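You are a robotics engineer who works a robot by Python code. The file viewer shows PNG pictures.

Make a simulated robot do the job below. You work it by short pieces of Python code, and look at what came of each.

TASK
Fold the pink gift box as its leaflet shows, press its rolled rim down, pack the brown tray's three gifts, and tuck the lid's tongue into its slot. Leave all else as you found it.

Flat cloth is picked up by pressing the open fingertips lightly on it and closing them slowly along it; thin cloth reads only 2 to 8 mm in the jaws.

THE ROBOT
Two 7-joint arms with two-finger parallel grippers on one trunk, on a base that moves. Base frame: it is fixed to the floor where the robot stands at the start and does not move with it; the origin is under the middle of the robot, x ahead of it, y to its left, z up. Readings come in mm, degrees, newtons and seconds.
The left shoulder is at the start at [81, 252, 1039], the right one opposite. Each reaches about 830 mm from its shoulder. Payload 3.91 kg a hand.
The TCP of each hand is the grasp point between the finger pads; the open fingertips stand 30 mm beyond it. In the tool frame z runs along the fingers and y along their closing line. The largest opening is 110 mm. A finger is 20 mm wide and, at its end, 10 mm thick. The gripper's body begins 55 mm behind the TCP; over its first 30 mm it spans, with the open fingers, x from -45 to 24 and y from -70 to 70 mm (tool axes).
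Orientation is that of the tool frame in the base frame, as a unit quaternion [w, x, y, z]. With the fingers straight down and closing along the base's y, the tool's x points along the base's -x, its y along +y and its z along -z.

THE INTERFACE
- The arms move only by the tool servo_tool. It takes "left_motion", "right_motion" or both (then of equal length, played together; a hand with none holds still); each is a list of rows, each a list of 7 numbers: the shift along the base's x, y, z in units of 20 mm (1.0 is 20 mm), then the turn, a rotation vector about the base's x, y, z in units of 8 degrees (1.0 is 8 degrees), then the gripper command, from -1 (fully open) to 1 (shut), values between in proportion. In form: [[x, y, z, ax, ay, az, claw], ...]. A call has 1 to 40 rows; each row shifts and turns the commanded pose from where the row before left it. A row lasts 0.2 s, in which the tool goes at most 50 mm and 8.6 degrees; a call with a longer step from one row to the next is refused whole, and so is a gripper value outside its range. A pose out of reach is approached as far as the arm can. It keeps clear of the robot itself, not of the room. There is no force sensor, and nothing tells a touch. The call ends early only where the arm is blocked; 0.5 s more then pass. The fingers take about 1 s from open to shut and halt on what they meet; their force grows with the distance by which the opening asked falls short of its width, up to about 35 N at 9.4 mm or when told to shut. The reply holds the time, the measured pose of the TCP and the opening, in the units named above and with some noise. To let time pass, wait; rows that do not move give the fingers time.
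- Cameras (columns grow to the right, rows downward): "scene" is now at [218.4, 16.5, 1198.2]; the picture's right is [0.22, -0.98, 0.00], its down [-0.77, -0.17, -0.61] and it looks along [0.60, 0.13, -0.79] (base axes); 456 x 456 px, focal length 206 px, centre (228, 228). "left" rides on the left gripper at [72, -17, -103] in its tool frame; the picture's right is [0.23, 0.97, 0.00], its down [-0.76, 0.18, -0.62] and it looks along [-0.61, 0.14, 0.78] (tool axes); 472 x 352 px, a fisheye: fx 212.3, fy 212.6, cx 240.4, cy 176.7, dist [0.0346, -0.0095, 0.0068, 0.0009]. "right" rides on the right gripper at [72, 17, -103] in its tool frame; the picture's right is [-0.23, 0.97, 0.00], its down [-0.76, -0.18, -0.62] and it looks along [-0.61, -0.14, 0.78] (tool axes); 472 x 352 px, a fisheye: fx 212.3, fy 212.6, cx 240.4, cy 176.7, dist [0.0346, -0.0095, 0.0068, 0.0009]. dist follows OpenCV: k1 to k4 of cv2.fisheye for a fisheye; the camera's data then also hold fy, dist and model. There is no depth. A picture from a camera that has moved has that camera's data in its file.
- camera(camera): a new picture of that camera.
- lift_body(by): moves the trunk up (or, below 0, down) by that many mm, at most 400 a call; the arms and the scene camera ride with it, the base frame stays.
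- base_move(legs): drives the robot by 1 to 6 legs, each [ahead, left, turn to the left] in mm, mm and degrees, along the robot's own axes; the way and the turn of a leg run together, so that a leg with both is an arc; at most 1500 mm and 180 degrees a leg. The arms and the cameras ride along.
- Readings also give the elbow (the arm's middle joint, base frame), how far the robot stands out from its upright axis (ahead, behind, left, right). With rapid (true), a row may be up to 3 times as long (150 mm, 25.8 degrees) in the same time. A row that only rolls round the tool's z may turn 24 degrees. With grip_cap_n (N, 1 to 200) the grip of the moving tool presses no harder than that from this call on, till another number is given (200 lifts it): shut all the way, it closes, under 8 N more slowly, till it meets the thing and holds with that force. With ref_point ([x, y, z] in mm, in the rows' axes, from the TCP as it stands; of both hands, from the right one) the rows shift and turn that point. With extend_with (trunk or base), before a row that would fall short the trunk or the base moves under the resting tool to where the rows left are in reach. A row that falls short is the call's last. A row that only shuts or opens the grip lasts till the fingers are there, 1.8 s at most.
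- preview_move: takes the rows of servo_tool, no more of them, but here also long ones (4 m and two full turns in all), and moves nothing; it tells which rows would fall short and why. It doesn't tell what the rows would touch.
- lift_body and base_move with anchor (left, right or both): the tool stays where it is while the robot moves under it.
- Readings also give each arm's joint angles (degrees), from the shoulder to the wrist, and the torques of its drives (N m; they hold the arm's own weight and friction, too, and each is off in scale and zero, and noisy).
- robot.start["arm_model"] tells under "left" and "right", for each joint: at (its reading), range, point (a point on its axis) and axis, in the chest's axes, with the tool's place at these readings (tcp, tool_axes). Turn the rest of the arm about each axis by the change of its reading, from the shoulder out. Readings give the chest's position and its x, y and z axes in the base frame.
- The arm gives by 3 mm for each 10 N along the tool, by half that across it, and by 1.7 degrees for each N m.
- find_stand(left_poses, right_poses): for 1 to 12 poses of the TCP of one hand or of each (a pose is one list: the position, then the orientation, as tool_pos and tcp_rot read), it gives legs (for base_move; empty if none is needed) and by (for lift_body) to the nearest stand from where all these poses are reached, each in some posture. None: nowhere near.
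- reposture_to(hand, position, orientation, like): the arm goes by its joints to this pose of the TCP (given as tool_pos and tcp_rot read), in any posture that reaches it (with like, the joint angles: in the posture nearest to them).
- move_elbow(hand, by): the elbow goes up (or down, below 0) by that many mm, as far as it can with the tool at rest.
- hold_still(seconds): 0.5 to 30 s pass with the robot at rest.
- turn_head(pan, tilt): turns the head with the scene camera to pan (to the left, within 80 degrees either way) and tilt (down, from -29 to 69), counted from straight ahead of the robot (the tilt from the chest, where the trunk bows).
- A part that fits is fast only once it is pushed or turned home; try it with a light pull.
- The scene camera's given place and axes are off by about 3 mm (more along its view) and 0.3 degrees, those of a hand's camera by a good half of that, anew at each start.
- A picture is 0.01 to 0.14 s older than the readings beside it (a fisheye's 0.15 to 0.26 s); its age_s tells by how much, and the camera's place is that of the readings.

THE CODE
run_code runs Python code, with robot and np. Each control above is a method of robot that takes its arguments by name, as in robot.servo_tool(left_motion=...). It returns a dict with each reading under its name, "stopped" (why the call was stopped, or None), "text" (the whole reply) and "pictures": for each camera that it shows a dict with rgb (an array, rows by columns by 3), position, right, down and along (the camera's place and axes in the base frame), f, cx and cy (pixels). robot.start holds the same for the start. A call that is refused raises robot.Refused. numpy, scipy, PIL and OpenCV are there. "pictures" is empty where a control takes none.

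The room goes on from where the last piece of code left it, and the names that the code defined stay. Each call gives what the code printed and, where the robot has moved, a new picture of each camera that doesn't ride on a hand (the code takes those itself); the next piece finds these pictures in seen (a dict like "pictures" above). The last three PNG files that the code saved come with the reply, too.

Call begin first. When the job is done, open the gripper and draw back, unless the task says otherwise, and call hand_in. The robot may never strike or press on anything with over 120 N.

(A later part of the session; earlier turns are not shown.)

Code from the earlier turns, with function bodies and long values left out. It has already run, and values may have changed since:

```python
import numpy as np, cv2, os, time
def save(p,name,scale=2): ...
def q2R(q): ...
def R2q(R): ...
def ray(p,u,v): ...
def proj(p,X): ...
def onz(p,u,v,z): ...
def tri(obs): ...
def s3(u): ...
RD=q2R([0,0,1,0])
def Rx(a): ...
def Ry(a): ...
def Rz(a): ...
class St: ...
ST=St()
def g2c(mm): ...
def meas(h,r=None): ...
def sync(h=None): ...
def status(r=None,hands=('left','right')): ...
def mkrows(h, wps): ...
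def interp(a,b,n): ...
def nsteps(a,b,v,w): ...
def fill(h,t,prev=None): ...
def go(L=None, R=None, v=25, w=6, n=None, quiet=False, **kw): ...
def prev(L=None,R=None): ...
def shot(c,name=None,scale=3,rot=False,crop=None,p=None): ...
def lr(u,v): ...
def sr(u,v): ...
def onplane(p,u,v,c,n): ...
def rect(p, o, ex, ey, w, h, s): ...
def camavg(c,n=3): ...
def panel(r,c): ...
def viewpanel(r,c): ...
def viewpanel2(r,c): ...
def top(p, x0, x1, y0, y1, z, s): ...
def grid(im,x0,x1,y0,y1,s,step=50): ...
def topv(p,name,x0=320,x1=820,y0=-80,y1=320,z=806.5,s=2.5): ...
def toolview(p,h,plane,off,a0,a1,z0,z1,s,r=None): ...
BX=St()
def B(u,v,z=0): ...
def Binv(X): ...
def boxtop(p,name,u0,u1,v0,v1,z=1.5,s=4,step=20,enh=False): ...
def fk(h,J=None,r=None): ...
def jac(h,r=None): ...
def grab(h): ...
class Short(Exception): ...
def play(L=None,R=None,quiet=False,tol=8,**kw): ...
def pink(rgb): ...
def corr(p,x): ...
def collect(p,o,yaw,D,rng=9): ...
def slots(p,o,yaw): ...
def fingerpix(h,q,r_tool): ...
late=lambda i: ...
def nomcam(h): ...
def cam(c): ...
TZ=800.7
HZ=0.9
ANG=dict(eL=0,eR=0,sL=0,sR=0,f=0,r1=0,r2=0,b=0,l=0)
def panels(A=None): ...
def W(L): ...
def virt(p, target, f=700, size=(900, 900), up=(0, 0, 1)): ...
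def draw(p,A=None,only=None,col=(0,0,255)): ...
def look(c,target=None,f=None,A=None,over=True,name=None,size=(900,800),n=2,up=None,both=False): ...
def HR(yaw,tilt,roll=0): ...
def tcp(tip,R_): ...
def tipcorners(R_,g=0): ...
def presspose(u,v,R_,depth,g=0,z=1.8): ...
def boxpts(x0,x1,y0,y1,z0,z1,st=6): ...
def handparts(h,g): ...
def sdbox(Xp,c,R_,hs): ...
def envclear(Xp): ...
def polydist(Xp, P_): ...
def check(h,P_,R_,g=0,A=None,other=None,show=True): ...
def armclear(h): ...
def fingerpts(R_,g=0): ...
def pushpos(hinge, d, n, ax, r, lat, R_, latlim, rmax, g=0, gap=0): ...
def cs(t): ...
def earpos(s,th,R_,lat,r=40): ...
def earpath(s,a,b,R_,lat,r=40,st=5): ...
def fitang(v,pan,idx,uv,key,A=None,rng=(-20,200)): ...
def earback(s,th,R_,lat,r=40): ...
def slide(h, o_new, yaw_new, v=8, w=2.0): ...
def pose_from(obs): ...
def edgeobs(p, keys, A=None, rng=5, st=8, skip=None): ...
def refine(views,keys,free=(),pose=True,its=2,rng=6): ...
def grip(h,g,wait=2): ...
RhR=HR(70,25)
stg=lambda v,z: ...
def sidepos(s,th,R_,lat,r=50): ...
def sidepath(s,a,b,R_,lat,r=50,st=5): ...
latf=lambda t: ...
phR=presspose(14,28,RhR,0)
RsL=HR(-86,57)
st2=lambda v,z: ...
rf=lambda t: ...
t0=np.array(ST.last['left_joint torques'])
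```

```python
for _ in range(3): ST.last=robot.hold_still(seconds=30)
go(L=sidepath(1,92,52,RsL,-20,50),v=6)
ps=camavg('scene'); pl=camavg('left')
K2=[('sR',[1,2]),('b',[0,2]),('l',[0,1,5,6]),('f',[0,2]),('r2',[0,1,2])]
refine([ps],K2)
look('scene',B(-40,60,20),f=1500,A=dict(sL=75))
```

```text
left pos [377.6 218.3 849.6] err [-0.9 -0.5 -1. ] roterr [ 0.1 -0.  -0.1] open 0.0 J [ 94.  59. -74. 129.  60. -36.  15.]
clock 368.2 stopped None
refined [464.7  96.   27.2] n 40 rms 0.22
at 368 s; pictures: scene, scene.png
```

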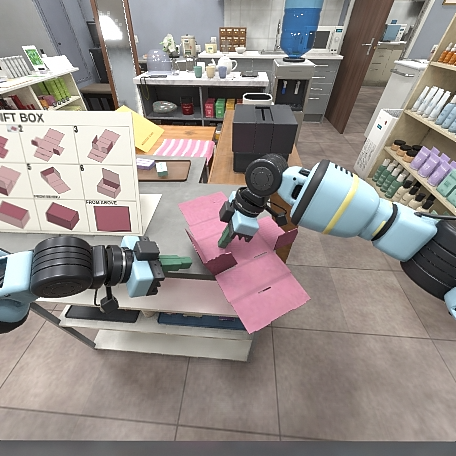

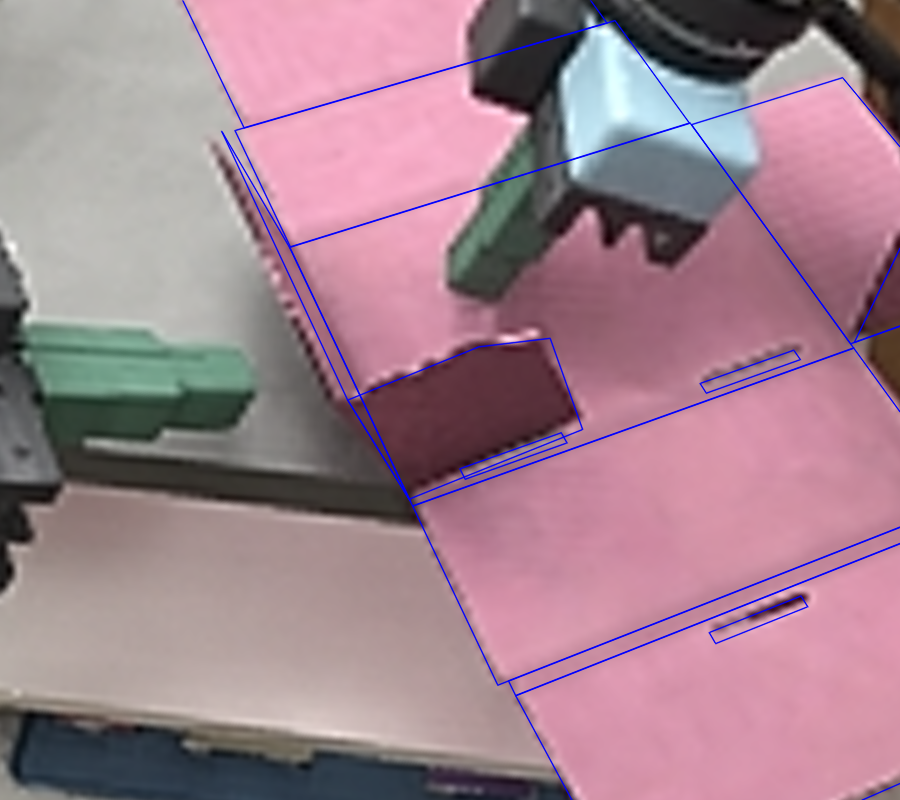

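```python
ANG['sL']=71.5
go(R=[(ST.cmd['right'][0]+[0,0,30],),(ST.cmd['right'][0]+[0,-30,110],),([440,-110,950],HR(62,50))],L=[(ST.cmd['left'][0]+[-10,40,20],),(ST.cmd['left'][0]+[-10,60,130],),(B(0,120,170),HR(-90,15))],v=20)
ps=camavg('scene'); pl=camavg('left'); refine([ps,pl],K2)
RhL=HR(-90,15); phL=presspose(14,-25,RhL,0); RsR=HR(65,60)
st3=lambda v,z:(tcp(B(-42,v,z),RsR),RsR,0)
latR=lambda t: np.interp(t,[25,70],[-42,-15])
prev(L=[(phL+[0,0,100],RhL),(phL,RhL)],R=None)
prev(R=[st3(-172,40),st3(-172,-28),st3(-137,-28)]+sidepath(-1,0,92,RsR,latR,rf,30))
check('left',phL,RhL,A=dict(sR=75))
check('right',*st3(-172,-28));check('right',*st3(-137,-28),other=(phL,RhL,0))
for t in (0,15,45,92): check('right',*sidepath(-1,t,t,RsR,latR,rf)[0],A=dict(sR=t),other=(phL,RhL,0))
look('left',B(-20,0,20),f=300)
```

```text
left pos [409.3 201.4 972.6] err [-0.6 -1.3  1.9] roterr [0.1 0.2 0.1] open 0.0 J [130.  33. -78. 105.  97. -89.  10.]
right pos [ 440.4 -110.6  951.9] err [ 0.4 -0.6  1.9] roterr [ 0.   0.2 -0. ] open 0.0 J [101.  55. -53.  96. 118. -78. -51.]
clock 373.1 stopped None
refined [465.   94.7  27.4] n 152 rms 0.45
every row is in reach
every row is in reach
tip:table 1.8 [('base', 0.0)] | fing:table 30.8 [('base', 29.0)] | body:table 80.0 [('eL', 25.1), ('eR', 25.3)] | cam:table 99.6 [] | wrist:table 129.8 []
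tip:table 58.7 [('sR', 23.4), ('eR', 25.2)] | fing:table 84.0 [] | body:table 123.4 [] | cam:table 202.4 [] | wrist:cab 174.9 []
tip:table 28.8 [('sR', 4.8), ('eR', 4.8)] | fing:table 54.2 [('sR', 4.9), ('eR', 4.9)] | body:table 95.2 [] | cam:table 172.6 [] | wrist:table 153.6 [] | other 110.4
tip:table 29.6 [('sR', -0.0), ('eR', 0.1)] | fing:table 55.1 [('eR', 2.2), ('sR', 2.7)] | body:table 98.8 [] | cam:table 174.3 [] | wrist:table 157.3 [] | other 109.8
tip:table 30.7 [('sR', -0.0), ('eR', 1.1)] | fing:table 59.4 [('eR', 5.3), ('sR', 5.4)] | body:table 108.3 [] | cam:table 178.0 [] | wrist:table 166.2 [] | other 108.6
tip:table 29.9 [('sR', -0.0), ('eR', 14.1)] | fing:table 59.3 [('sR', 9.1), ('eR', 11.6)] | body:table 108.7 [] | cam:table 165.0 [] | wrist:table 166.5 [] | other 96.3
tip:table 42.5 [('sR', -0.0)] | fing:table 58.3 [('sR', 23.0)] | body:table 92.7 [] | cam:table 135.0 [] | wrist:table 147.8 [] | other 51.5
at 373 s; pictures: scene, left.png
```

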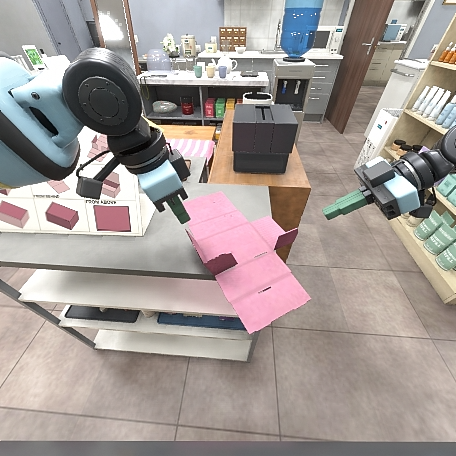

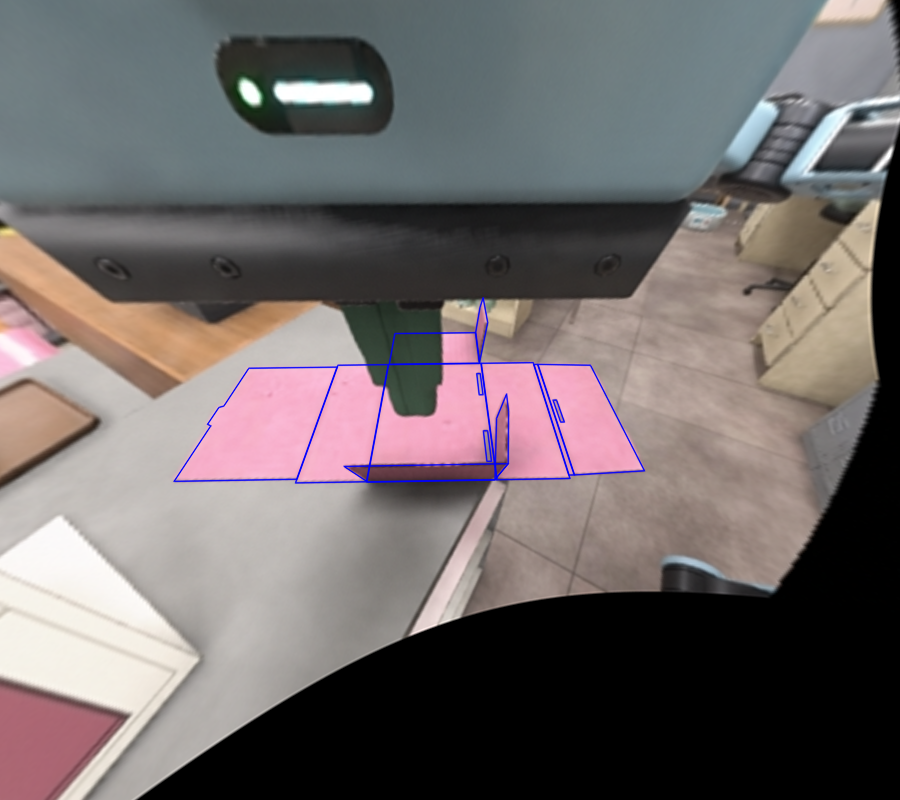

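```python
st3=lambda v,z:(tcp(B(-32,v,z),RsR),RsR,0)
latR=lambda t: np.interp(t,[25,70],[-32,-12])
check('right',*st3(-137,-29))
go(L=[(phL+[0,0,110],RhL),(phL+[0,0,6],RhL)],R=[st3(-175,40),st3(-175,-29)],v=16)
go(L=(phL-[0,0,5.5],),v=4)
go(R=st3(-137,-29),v=10)
go(R=sidepath(-1,0,90,RsR,latR,rf),v=6)
go(R=sidepath(-1,92,94,RsR,latR,rf,st=1),v=3)
look('scene',B(-40,-60,20),f=1500,A=dict(sR=92),name='a')
ST.last=robot.hold_still(seconds=30)
go(R=sidepath(-1,90,52,RsR,-12,50),v=6)
look('scene',B(-40,-60,20),f=1500,A=dict(sR=71));look('left',B(-40,-60,20),f=350,A=dict(sR=71))
```

```text
tip:table 23.6 [('sR', 5.6), ('eR', 10.3)] | fing:table 49.0 [('sR', 4.5), ('eR', 5.9)] | body:table 90.0 [('eR', 28.2)] | cam:table 167.3 [] | wrist:table 148.4 []
left pos [485.3  84.9 839. ] err [-0.  -0.9 -1.1] roterr [ 0.1  0.2 -0.1] open 0.0 J [119.  11. -87.  78.  85. -76.   4.]
right pos [ 518.9 -100.7  788.9] err [0.8 0.7 2.2] roterr [0.  0.2 0. ] open 0.0 J [ 90.  37. -54.  61. 120. -78. -84.]
clock 376.8 stopped None
left pos [485.7  85.6 833.5] err [ 0.4 -0.2  4.9] roterr [ 0.   0.1 -0.1] open 0.0 J [119.  11. -87.  78.  84. -76.   4.]
clock 377.5 stopped None
right pos [500.6 -64.9 787.2] err [0.  2.8 0.5] roterr [-0.   0.3 -0.1] open 0.0 J [ 88.  38. -54.  70. 118. -72. -78.]
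clock 378.8 stopped None
right pos [497.5 -15.1 866.2] err [-0.   3.1 -0.4] roterr [0.  0.2 0. ] open 0.0 J [ 95.  37. -56.  79. 118. -70. -65.]
clock 384.3 stopped None
right pos [496.  -13.8 866.4] err [ 0.4  0.7 -0.7] roterr [-0.   0.2 -0.3] open 0.0 J [ 95.  37. -56.  79. 117. -69. -64.]
clock 385.1 stopped None
right pos [513.3 -43.6 847. ] err [ 1.3  2.6 -0.9] roterr [0.1 0.3 0. ] open 0.0 J [ 94.  37. -55.  72. 118. -73. -71.]
clock 417.1 stopped None
at 417 s; pictures: scene, a.png, scene.png, left.png
```

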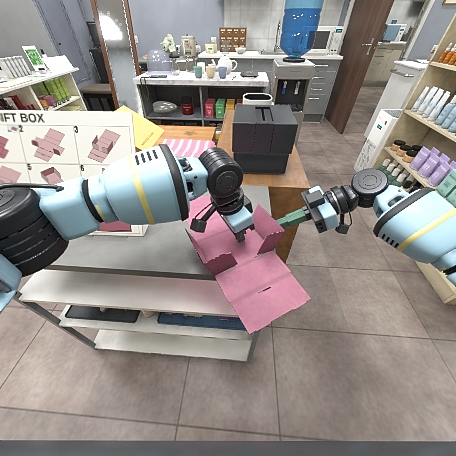

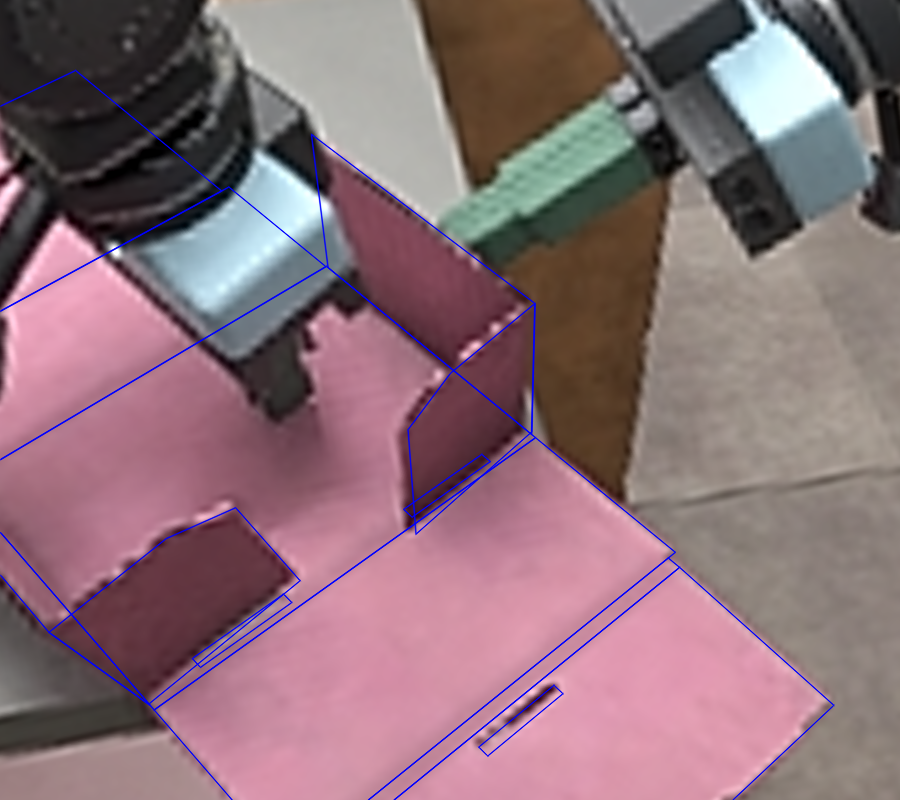

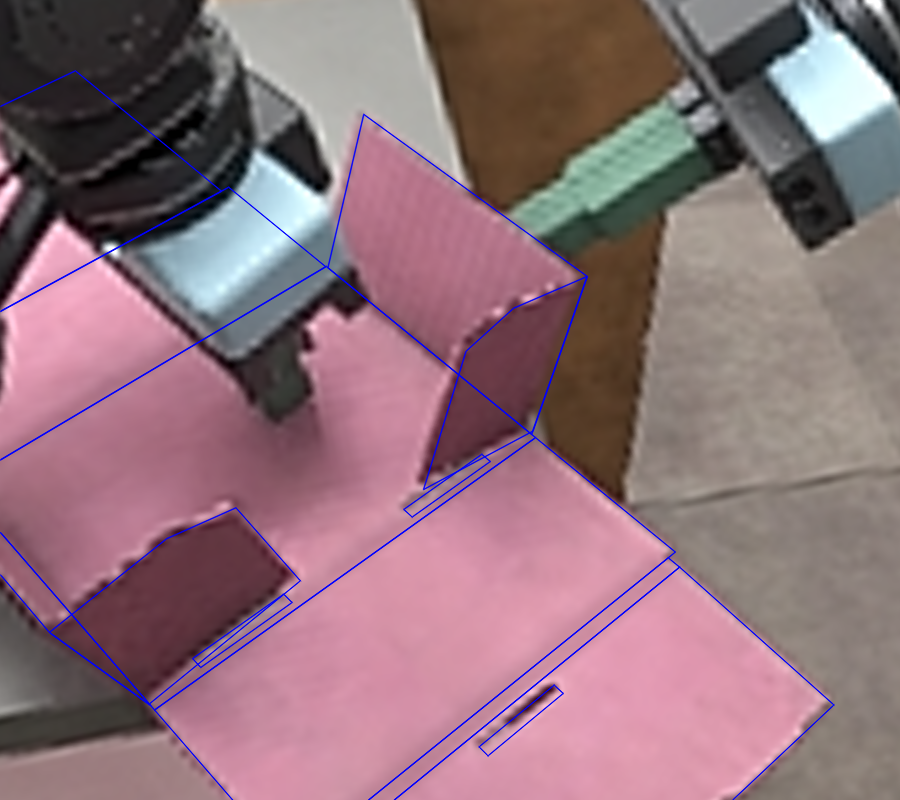

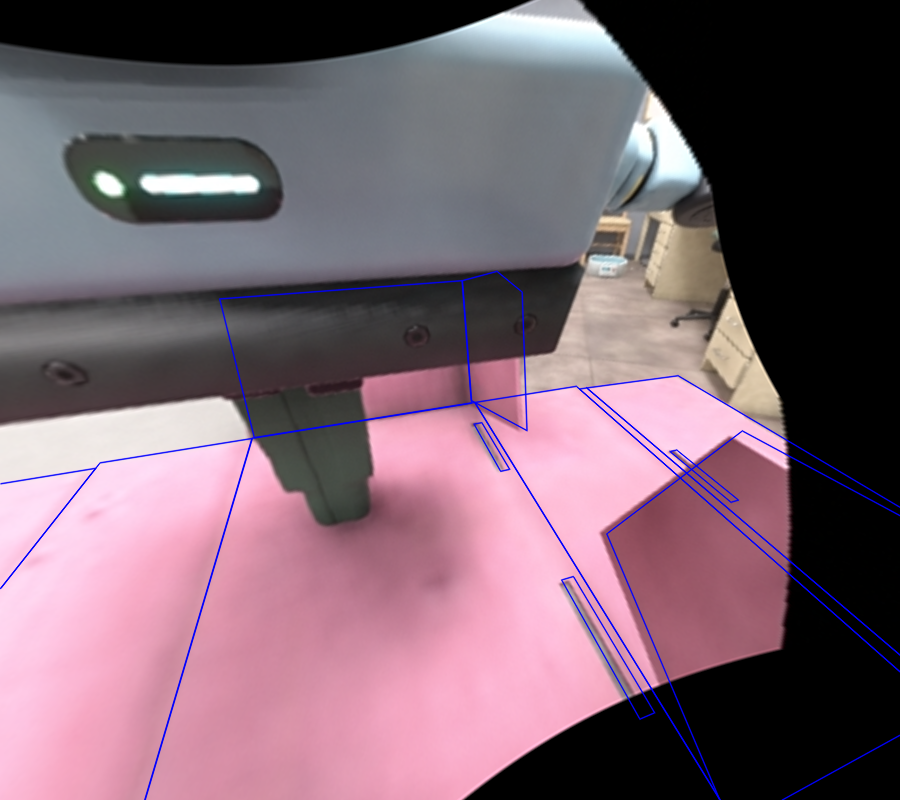

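```python
ANG['sR']=71
go(R=[(ST.cmd['right'][0]+[15,-40,10],),([450,-260,920],)],L=[(phL+[0,0,20],),(phL+[0,0,130],)],v=16)
ps=camavg('scene'); pl=camavg('left'); refine([ps,pl],K2)
def sidegrab(s,u,r,roll):
    th=ANG['sL' if s>0 else 'sR']; c,sn=cs(th)
    R_=Rz(BX.yaw)@Rx(-s*(90-th))@RD@Rz(roll)
    return tcp(B(u,s*(82+r*c),HZ+r*sn),R_),R_
Pg,Rg=sidegrab(1,5,38,180)
check('left',Pg,Rg,30)
Pn=np.array([480,70,TZ])+Rz(86)@Binv(Pg)
prev(L=[(B(5,90,170),Rg),(Pg-Rg[:,2]*60,Rg),(Pg,Rg),(Pn,Rz(86-BX.yaw)@Rg)])
```

```text
left pos [485.7  85.3 965.2] err [ 0.4 -0.5  1.1] roterr [0.1 0.  0. ] open 0.0 J [131.  10. -81.  74.  94. -86.   3.]
right pos [ 450.8 -258.   919.8] err [ 0.8  2.  -0.2] roterr [0.1 0.3 0. ] open 0.0 J [ 94.  60. -47.  72. 131. -94. -79.]
clock 420.8 stopped None
refined [465.2  96.1  27.6] n 164 rms 0.57
tip:table 29.0 [('sL', 14.1)] | fing:table 56.2 [('sL', 14.1)] | body:table 96.0 [] | cam:leaf 91.6 [] | wrist:table 157.6 []
every row is in reach
at 421 s; pictures: scene
```

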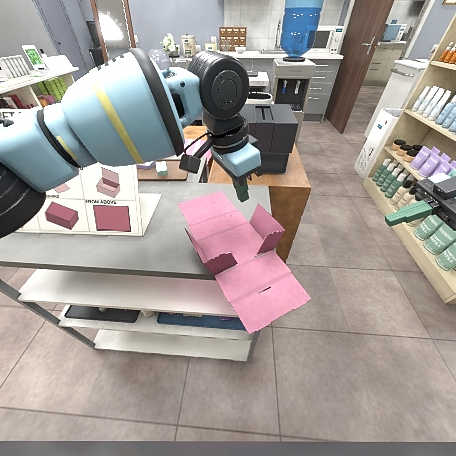

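```python
go(L=[(B(5,90,170),Rg,30),(Pg-Rg[:,2]*55,Rg,30)],v=20)
print(armclear('left'))
go(L=(Pg,Rg,30),v=10); print(armclear('left'))
grip('left',0); print(meas('left')[2])
slide('left',(478,74),45,v=6,w=2.5)
slide('left',(480,70),86,v=6,w=2.5)
print(armclear('left'))
grip('left',30); go(L=(ST.cmd['left'][0]-ST.cmd['left'][1][:,2]*55,),v=12)
go(L=(ST.cmd['left'][0]+[0,120,30],),v=20)
ps=camavg('scene'); pl=camavg('left'); K3=[('b',[0,2]),('l',[0,1,5,6]),('f',[0,2]),('r2',[0,1,2])]
refine([ps,pl],K3)
look('scene',f=1100)
```

```text
left pos [413.4 206.4 918.2] err [-0.2  0.7 -0. ] roterr [ 0.2 -0.3 -0.1] open 30.0 J [123.  37. -79. 109.  90. -82. -80.]
clock 425.0 stopped None
('left', 'leaf', 179)
left pos [419.9 189.6 865.3] err [-1.7 -0.6 -0.8] roterr [ 0.2 -0.1 -0.1] open 30.0 J [119.  34. -83. 107.  84. -77. -80.]
clock 426.7 stopped None
('left', 'leaf', 150)
1.2
left pos [407.8 151.4 865.4] err [-0.5  0.6 -0.7] roterr [ 0.  -0.3  0.1] open 1.2 J [119.  28. -84. 110.  76. -80. -53.]
clock 429.8 stopped None
left pos [376.4  82.2 866.2] err [-0.6 -0.   0.1] roterr [ 0.2 -0.2 -0.1] open 1.2 J [120.  11. -86. 106.  69. -94.  -1.]
clock 433.5 stopped None
('left', 'table', 163)
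left pos [360.2  82.9 917.3] err [ 0.6 -0.5 -0.9] roterr [ 0.2  0.1 -0.2] open 30.0 J [125.  10. -82. 108.  76. -99.   1.]
clock 436.0 stopped None
left pos [358.8 203.6 947.6] err [-0.8  0.2 -0.6] roterr [ 0.2  0.1 -0.2] open 30.0 J [ 126.   31.  -76.  122.   81. -100.   -6.]
clock 437.9 stopped None
refined [478.9  73.1  85.5] n 115 rms 0.55
at 438 s; pictures: scene, scene.png
```

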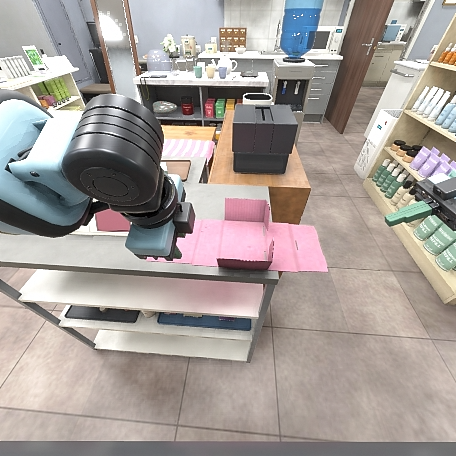

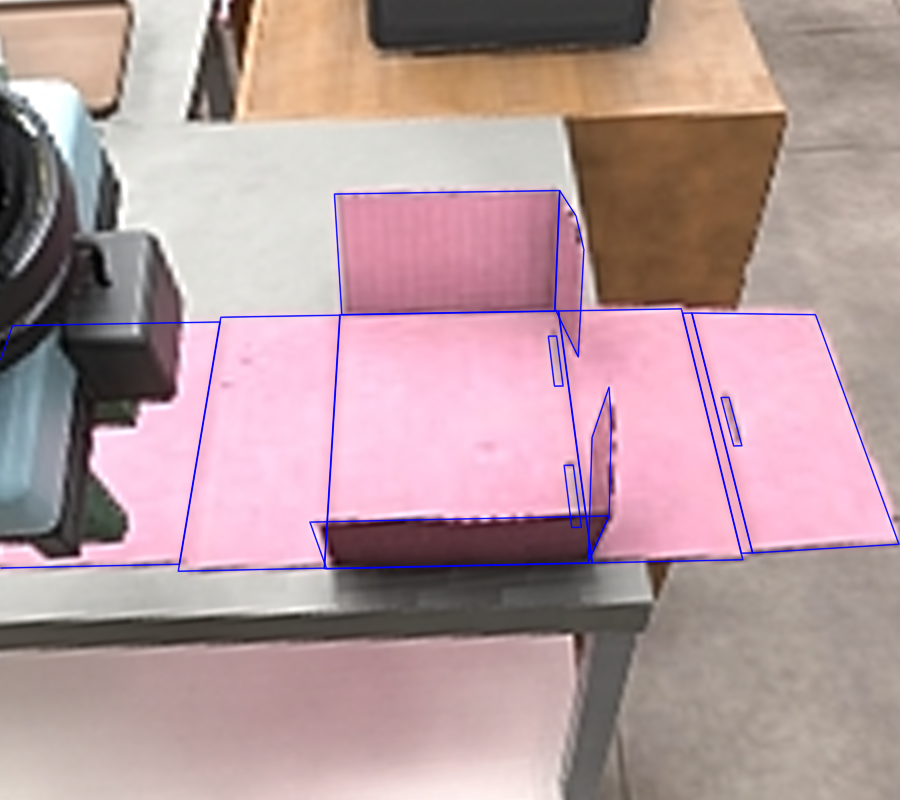

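```python
def flapframe(f,psi):
    d0=np.array([-cs(f)[0],cs(f)[1]]); h1=np.array([-61,HZ])+67.3*d0
    d1=np.array([-cs(f+psi/2)[0],cs(f+psi/2)[1]]); h2=h1+5.1*d1
    d=np.array([-cs(f+psi)[0],cs(f+psi)[1]]); n=np.array([d[1],-d[0]])
    return h2,d,n
def handpose2(Pi,t,g,v=0):
    # Pi: (u,z) of the inner/upper fingertip's pad edge
    b=np.array(cs(t)); c=Pi-b*g/2; R_=HR(0,t,90)
    return (tcp(B(c[0],v,c[1]),R_),R_,g)
def liftpose(f,psi,t,g=52,r=40,gap=0):
    h2,d,n=flapframe(f,psi); b=np.array(cs(t)); a=np.array([b[1],-b[0]])
    pts=np.array([0*b,8*b,10*b-3*a,10*b-28*a]); s=(pts@n).max()+0.8+gap
    return handpose2(h2+r*d-s*n,t,g)
def rollpose(psi,t,g,wall=0.3):
    h2,d,n=flapframe(90,psi); ui=-61.8-wall+g*cs(t)[0]
    r=(ui-(h2-0.8*n)[0])/d[0]; return handpose2(h2-0.8*n+r*d,t,g),r
def AA(f,psi): return dict(f=f,r1=psi/2,r2=psi/2,eL=max(84,f),eR=max(85,f))
psif=lambda f: np.interp(f,[0,10,90],[0,12,25]); tf=lambda f: np.interp(f,[0,90],[80,72]); rl=lambda f: np.interp(f,[0,90],[42,35])
RhL=HR(180,35); phL=presspose(12,0,RhL,0,50)
check('left',phL,RhL,50,A=AA(90,40))
P1=[liftpose(f,psif(f),tf(f),r=rl(f)) for f in np.arange(0,91,3)]
S1=[liftpose(0,0,80,r=95,gap=-60),liftpose(0,0,80,r=95,gap=10),liftpose(0,0,80,r=42,gap=10)]
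for f in (0,30,60,90): check('right',*liftpose(f,psif(f),tf(f),r=rl(f)),A=AA(f,psif(f)),other=(phL,RhL,50))
for s_ in S1: check('right',*s_)
prev(L=[(phL+[0,0,100],RhL),(phL,RhL)])
prev(R=S1+P1[::5]+[rollpose(60,48,52)[0],rollpose(90,30,52)[0],rollpose(125,0,52)[0],rollpose(170,0,16)[0]])
for a in [(25,72,52),(40,60,52),(60,48,52),(90,30,52),(110,12,52),(125,0,52)]: print(a,round(rollpose(*a)[1],1))
```

```text
tip:table 1.8 [('base', 0.0)] | fing:table 26.4 [('base', 24.6)] | body:table 62.8 [] | cam:table 50.8 [] | wrist:leaf 100.2 []
tip:table 90.1 [('r2', 0.1)] | fing:table 119.0 [('r2', 1.8)] | body:table 172.8 [] | cam:table 215.0 [] | wrist:table 228.7 [] | other 179.0
tip:table 85.1 [('r2', -0.4)] | fing:table 114.9 [('r2', 12.3)] | body:table 169.5 [] | cam:table 211.3 [] | wrist:table 224.4 [] | other 167.9
tip:table 56.6 [('r2', -0.8), ('r1', 26.7)] | fing:table 82.7 [('r2', 24.5)] | body:table 133.9 [] | cam:table 185.7 [] | wrist:table 190.9 [] | other 128.4
tip:table 46.3 [('r2', -0.1), ('f', -0.0)] | fing:table 52.9 [('f', 28.5), ('r1', 28.7)] | body:table 83.4 [] | cam:table 148.3 [] | wrist:table 144.8 [] | other 67.7
tip:table 151.8 [] | fing:table 181.6 [] | body:table 235.4 [] | cam:table 276.8 [] | wrist:cab 265.0 []
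tip:table 143.1 [('r2', 29.7)] | fing:table 172.0 [] | body:table 223.4 [] | cam:table 267.4 [] | wrist:cab 261.2 []
tip:table 90.1 [('r2', 9.9)] | fing:table 119.0 [('r2', 5.9)] | body:table 171.1 [] | cam:table 214.4 [] | wrist:table 228.0 []
every row is in reach
every row is in reach
(25, 72, 52) 34.5
(40, 60, 52) 37.0
(60, 48, 52) 36.4
(90, 30, 52) 40.3
(110, 12, 52) 48.2
(125, 0, 52) 56.1
at 438 s; pictures: scene
```

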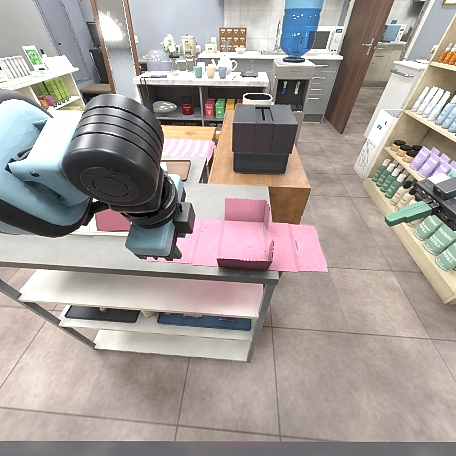

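```python
go(L=[(phL+[-30,60,130],RhL,50),(phL+[0,0,40],RhL,50),(phL+[0,0,6],RhL,50)],R=S1[:2],v=18)
print(armclear('left'),armclear('right'))
go(L=(phL-[0,0,5.5],),v=4)
go(R=S1[2],v=10)
go(R=[liftpose(0,0,80,r=42)]+P1[1:26],n=1)
look('scene',B(-50,0,50),f=1300,A=AA(75,psif(75)));look('left',B(-60,0,40),f=330,A=AA(75,psif(75)));look('right',B(-60,0,60),f=330,A=AA(75,psif(75)))
```

```text
left pos [480.4 100.8 837.1] err [-0.8 -1.4 -1.7] roterr [ 0.1 -0.1 -0.1] open 50.0 J [104.  19. -69.  79.  91. -74. -41.]
right pos [ 458.4 -186.1  755.3] err [ 0.   2.4 -0.4] roterr [ 0.1 -0.3  0.2] open 52.2 J [ 73.  48. -47.  63. 144. -78. -12.]
clock 443.4 stopped None
('left', 'leaf', 67) ('right', 'cab', 273)
left pos [481.2 101.2 831.6] err [ 0.  -1.   4.3] roterr [-0.3 -0.2 -0.1] open 50.1 J [104.  19. -69.  78.  91. -73. -42.]
clock 444.1 stopped None
right pos [ 461.9 -132.2  757.4] err [-0.6  3.5  1.7] roterr [ 0.1 -0.2  0.1] open 52.2 J [ 73.  46. -49.  69. 143. -70.  -9.]
clock 445.7 stopped None
right pos [469.2 -36.  892.1] err [-0.9  2.8  0.6] roterr [-0.1 -0.1 -0. ] open 52.2 J [ 89.  48. -56.  91. 131. -55.  22.]
clock 451.2 stopped None
at 451 s; pictures: scene, scene.png, left.png, right.png
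```

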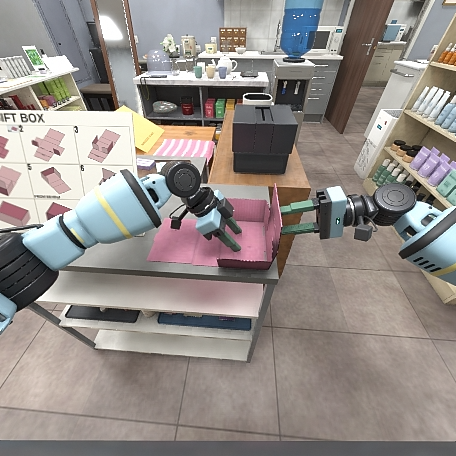

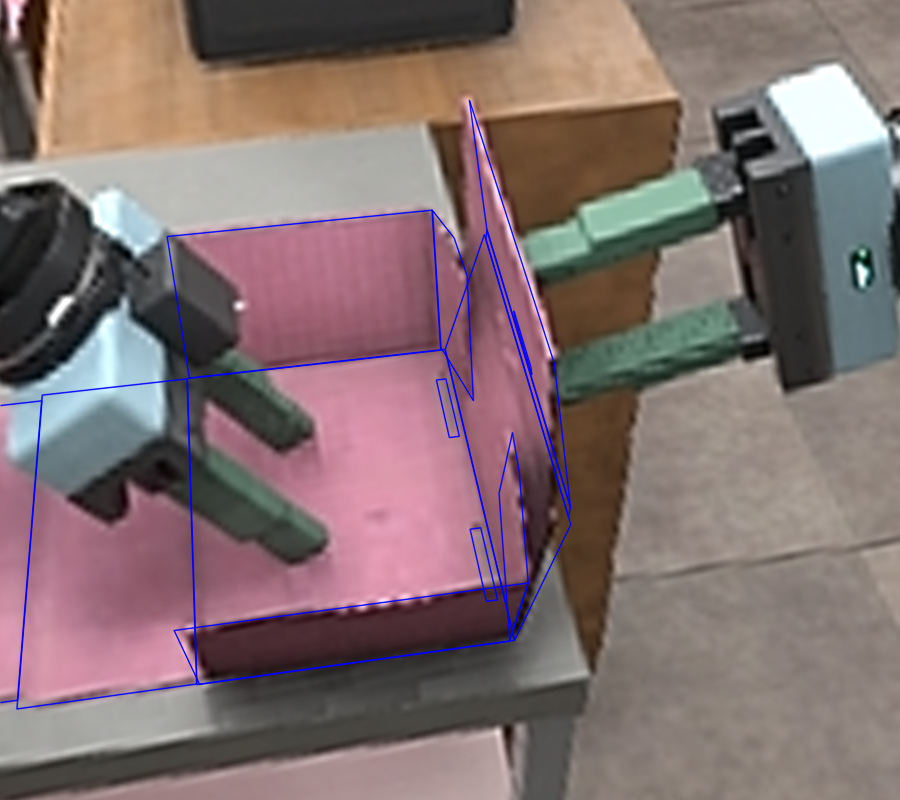

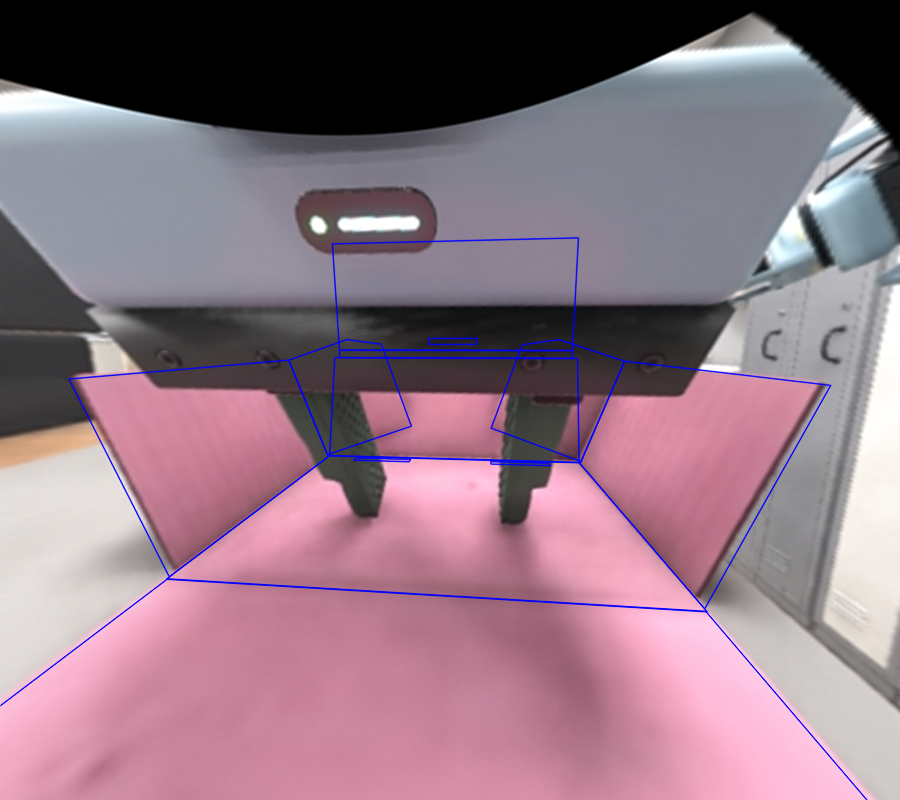

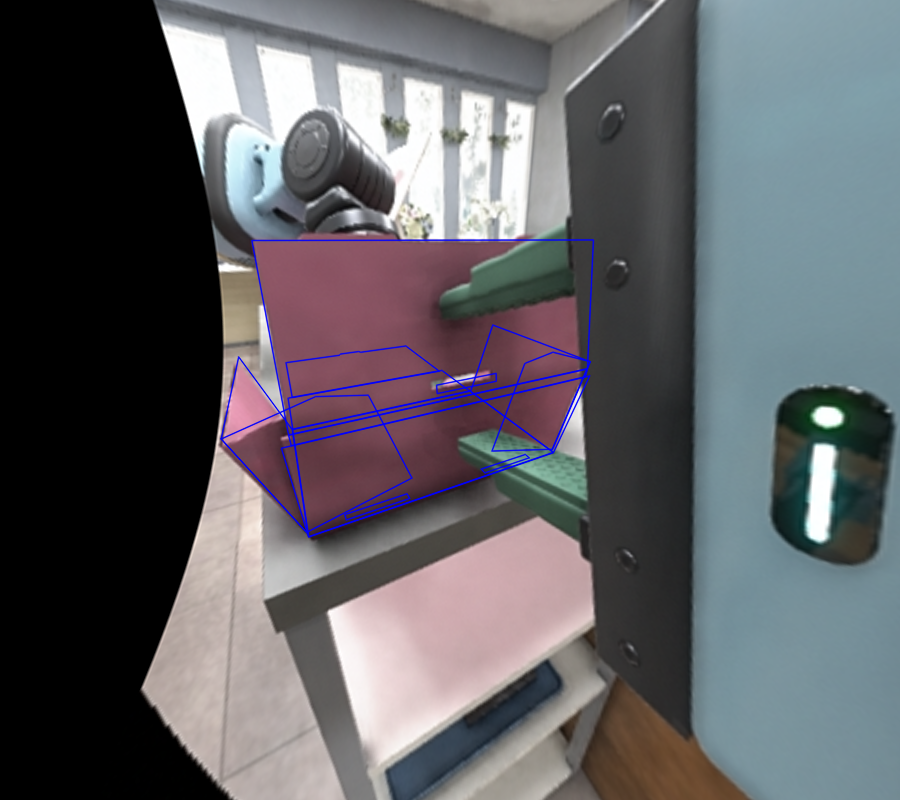

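```python
def offs(L,d): return [(p+np.array(d,float),R_,g) for p,R_,g in L]
go(R=offs(P1[26:],[0,-2,0]),n=1)
look('scene',B(-50,0,50),f=1300,A=AA(90,25));look('right',B(-60,0,60),f=330,A=AA(90,25));look('left',B(-60,0,30),f=600,A=AA(90,25))
ST.last=robot.hold_still(seconds=25); status()
```

```text
right pos [471.3  -9.5 891.9] err [-1.1  1.5  1.4] roterr [ 0.4 -0.4  0.1] open 52.0 J [ 90.  45. -57.  92. 128. -53.  25.]
clock 452.5 stopped None
left pos [481.3 101.1 831.5] err [ 0.1 -1.1  4.2] roterr [-0.2 -0.2 -0.1] open 50.0 J [105.  19. -70.  78.  92. -72. -42.]
right pos [471.2  -9.7 891.7] err [-1.2  1.3  1.2] roterr [ 0.4 -0.4  0.1] open 51.8 J [ 90.  45. -57.  92. 128. -53.  25.]
clock 477.5 stopped None
at 478 s; pictures: scene, scene.png, right.png, left.png
```

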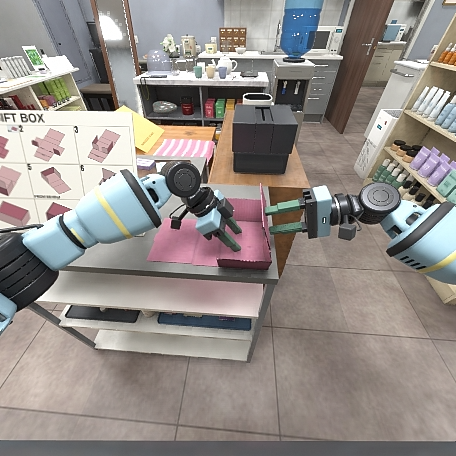

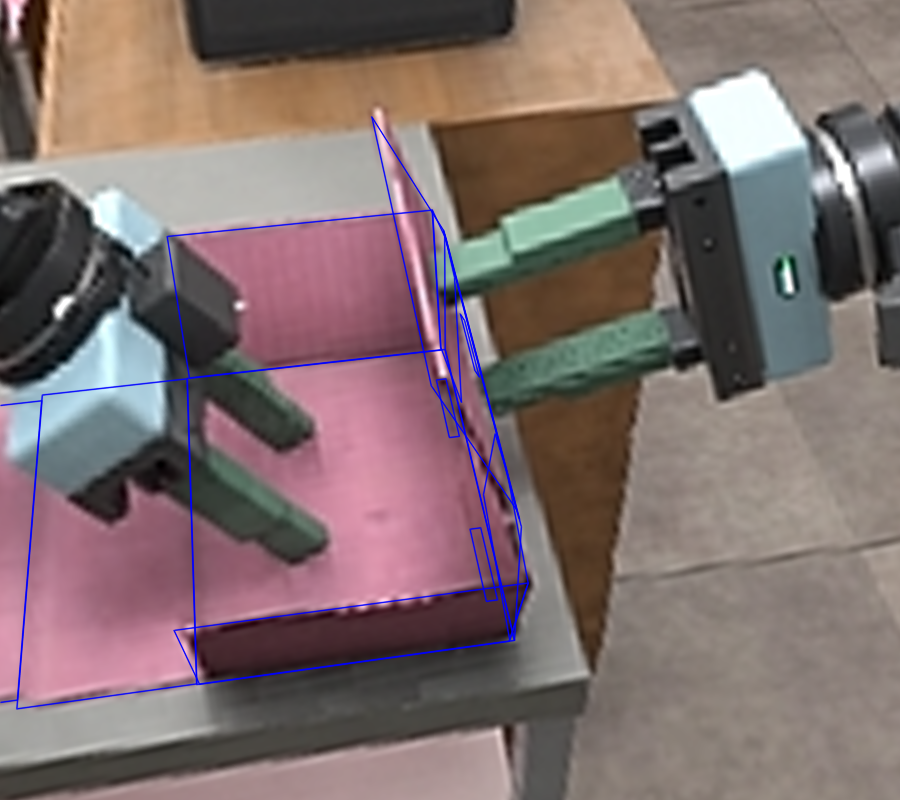

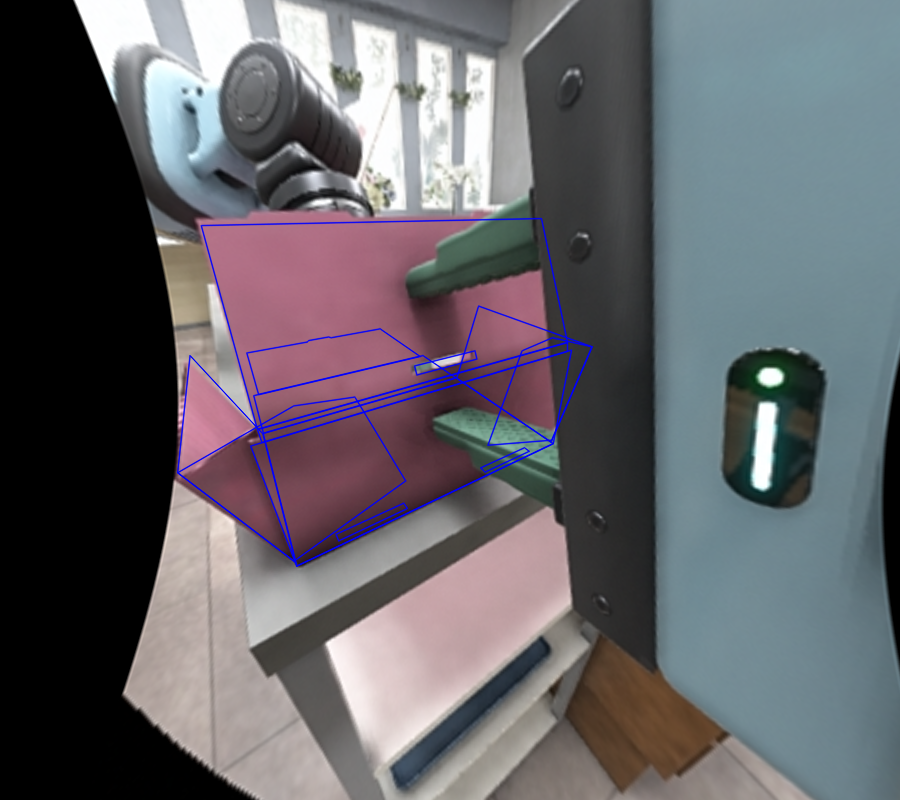

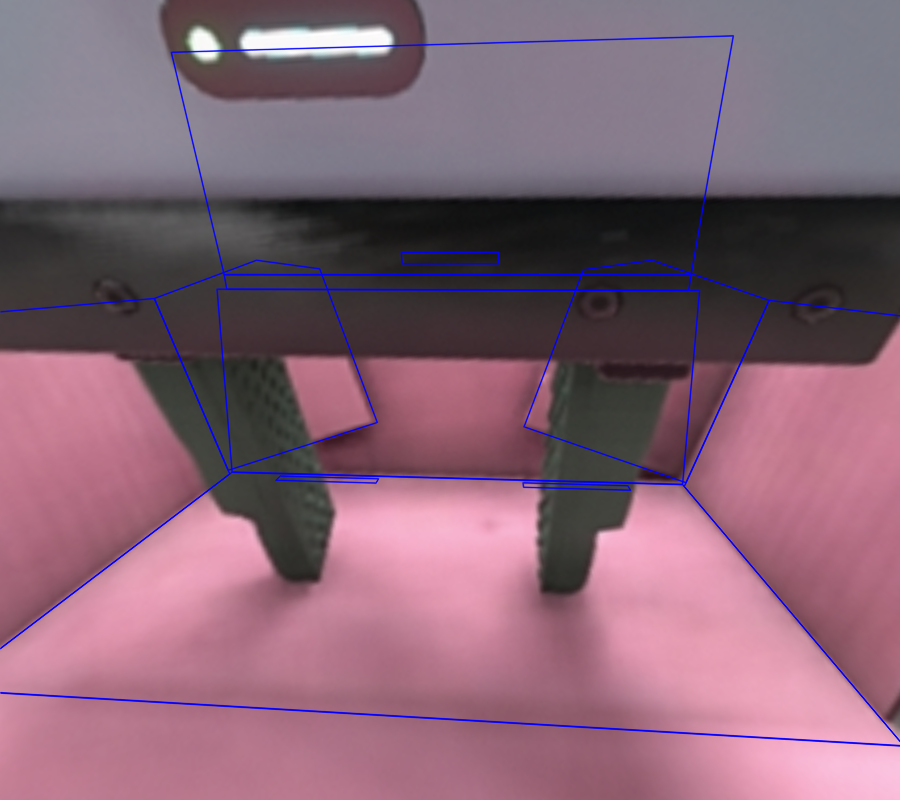

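```python
go(R=offs(P1[::-1][:13],[0,-2,0]),n=1,quiet=True)
ph2=presspose(32,0,RhL,0,50)
go(L=[(phL+[0,0,8],),(ph2+[0,0,8],)],v=6,quiet=True)
go(L=(ph2-[0,0,5.5],),v=4)
ps=camavg('scene'); refine([ps],[('b',[0,2]),('l',[0,1,5,6])]+[('base',[])])
look('scene',B(-50,0,50),f=1300,A=AA(70,15),name='a')
tpsi=lambda p: np.interp(p,[25,40,60,90,110,125],[72,60,48,30,12,0])
for p_ in (60,90,110,125): check('right',*rollpose(p_,tpsi(p_),52)[0],A=AA(90,p_),other=(ph2,RhL,50))
check('right',*rollpose(150,0,34)[0],A=AA(90,150),other=(ph2,RhL,50))
```

```text
left pos [483.2 121.8 833.1] err [ 0.5 -0.4  5.8] roterr [-0.2 -0.2 -0.1] open 50.0 J [104.  21. -69.  80.  93. -73. -43.]
clock 483.3 stopped None
refined [479.3  72.6  85.7] n 37 rms 0.16
tip:table 45.4 [('r2', -0.1), ('f', 0.2)] | fing:table 63.5 [('f', 23.0), ('r1', 23.0)] | body:table 105.4 [] | cam:table 165.3 [] | wrist:table 165.1 [] | other 65.1
tip:table 41.6 [('r2', -0.1), ('f', 0.2)] | fing:table 65.9 [('f', 15.8), ('r1', 15.8)] | body:table 114.9 [] | cam:table 169.5 [] | wrist:table 172.4 [] | other 58.5
tip:table 42.5 [('r2', -0.1), ('f', 0.2)] | fing:table 71.0 [('f', 8.4), ('r1', 8.4)] | body:table 124.2 [] | cam:table 173.6 [] | wrist:table 180.1 [] | other 48.6
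tip:table 39.1 [('r2', -0.1), ('f', 0.2)] | fing:table 69.1 [('r1', 0.5), ('f', 0.5)] | body:table 124.1 [] | cam:table 166.1 [] | wrist:table 179.1 [] | other 22.3
tip:table 22.7 [('r2', -0.1), ('f', 0.2)] | fing:table 52.7 [('f', 0.2), ('r1', 0.7)] | body:table 107.7 [] | cam:table 149.7 [] | wrist:table 162.7 [] | other 22.0
at 483 s; pictures: scene, a.png
```

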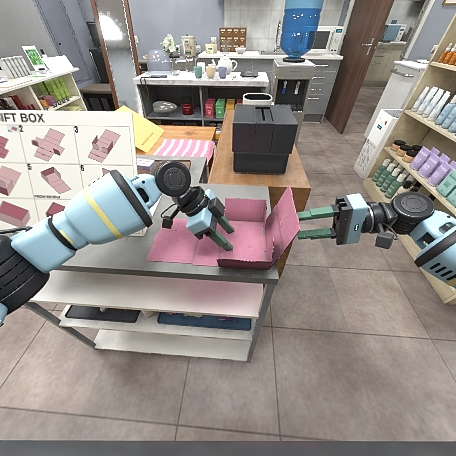

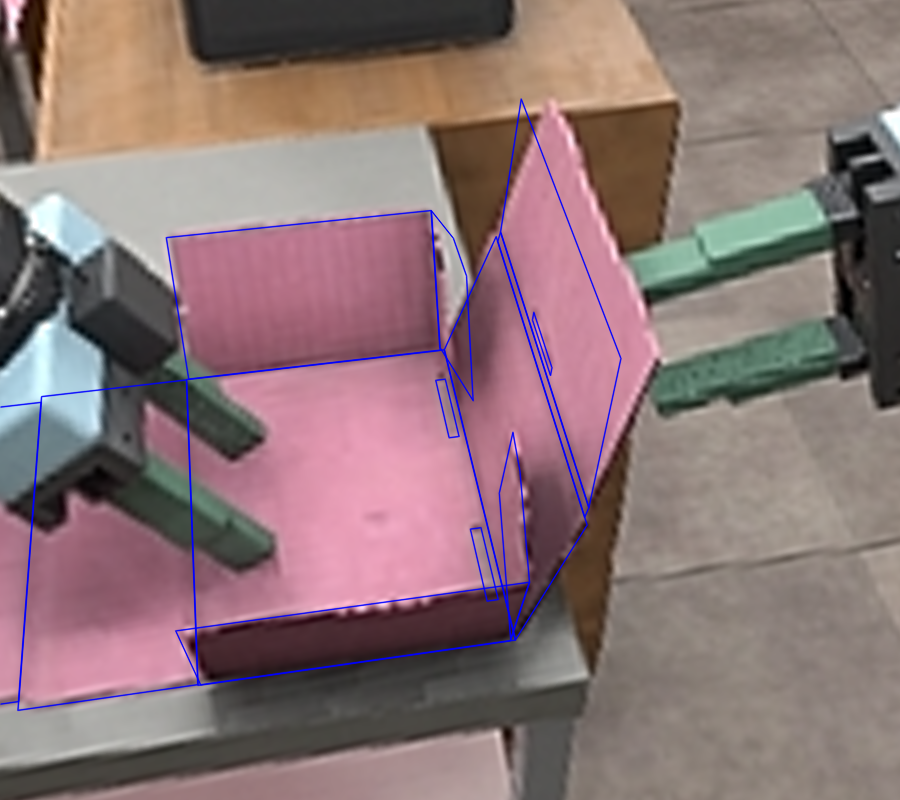

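```python
OF=np.array([0.5,-1.5,-0.5])
P1=[liftpose(f,psif(f),tf(f),r=rl(f)) for f in np.arange(0,91,3)]
go(R=offs(P1[19:],OF),n=1,quiet=True)
go(R=offs([rollpose(p_,tpsi(p_),52)[0] for p_ in np.arange(27.5,91,2.5)],OF),n=1)
status()
look('scene',B(-40,0,50),f=1300,A=AA(90,90));look('right',B(-50,0,60),f=330,A=AA(90,90));look('left',B(-60,0,30),f=600,A=AA(90,90))
```

```text
right pos [475.4  17.2 891.8] err [-0.4  0.5  6. ] roterr [ 0.6 -0.6  0.3] open 52.4 J [117.  35. -79.  91. 101. -71.  57.]
clock 491.6 stopped None
left pos [483.3 121.7 833. ] err [ 0.6 -0.5  5.7] roterr [-0.3 -0.2  0. ] open 50.0 J [104.  21. -68.  80.  93. -74. -43.]
right pos [475.4  17.2 891.8] err [-0.4  0.5  6. ] roterr [ 0.6 -0.6  0.3] open 52.4 J [117.  35. -79.  91. 101. -71.  57.]
clock 491.6 stopped None
at 492 s; pictures: scene, scene.png, right.png, left.png
```

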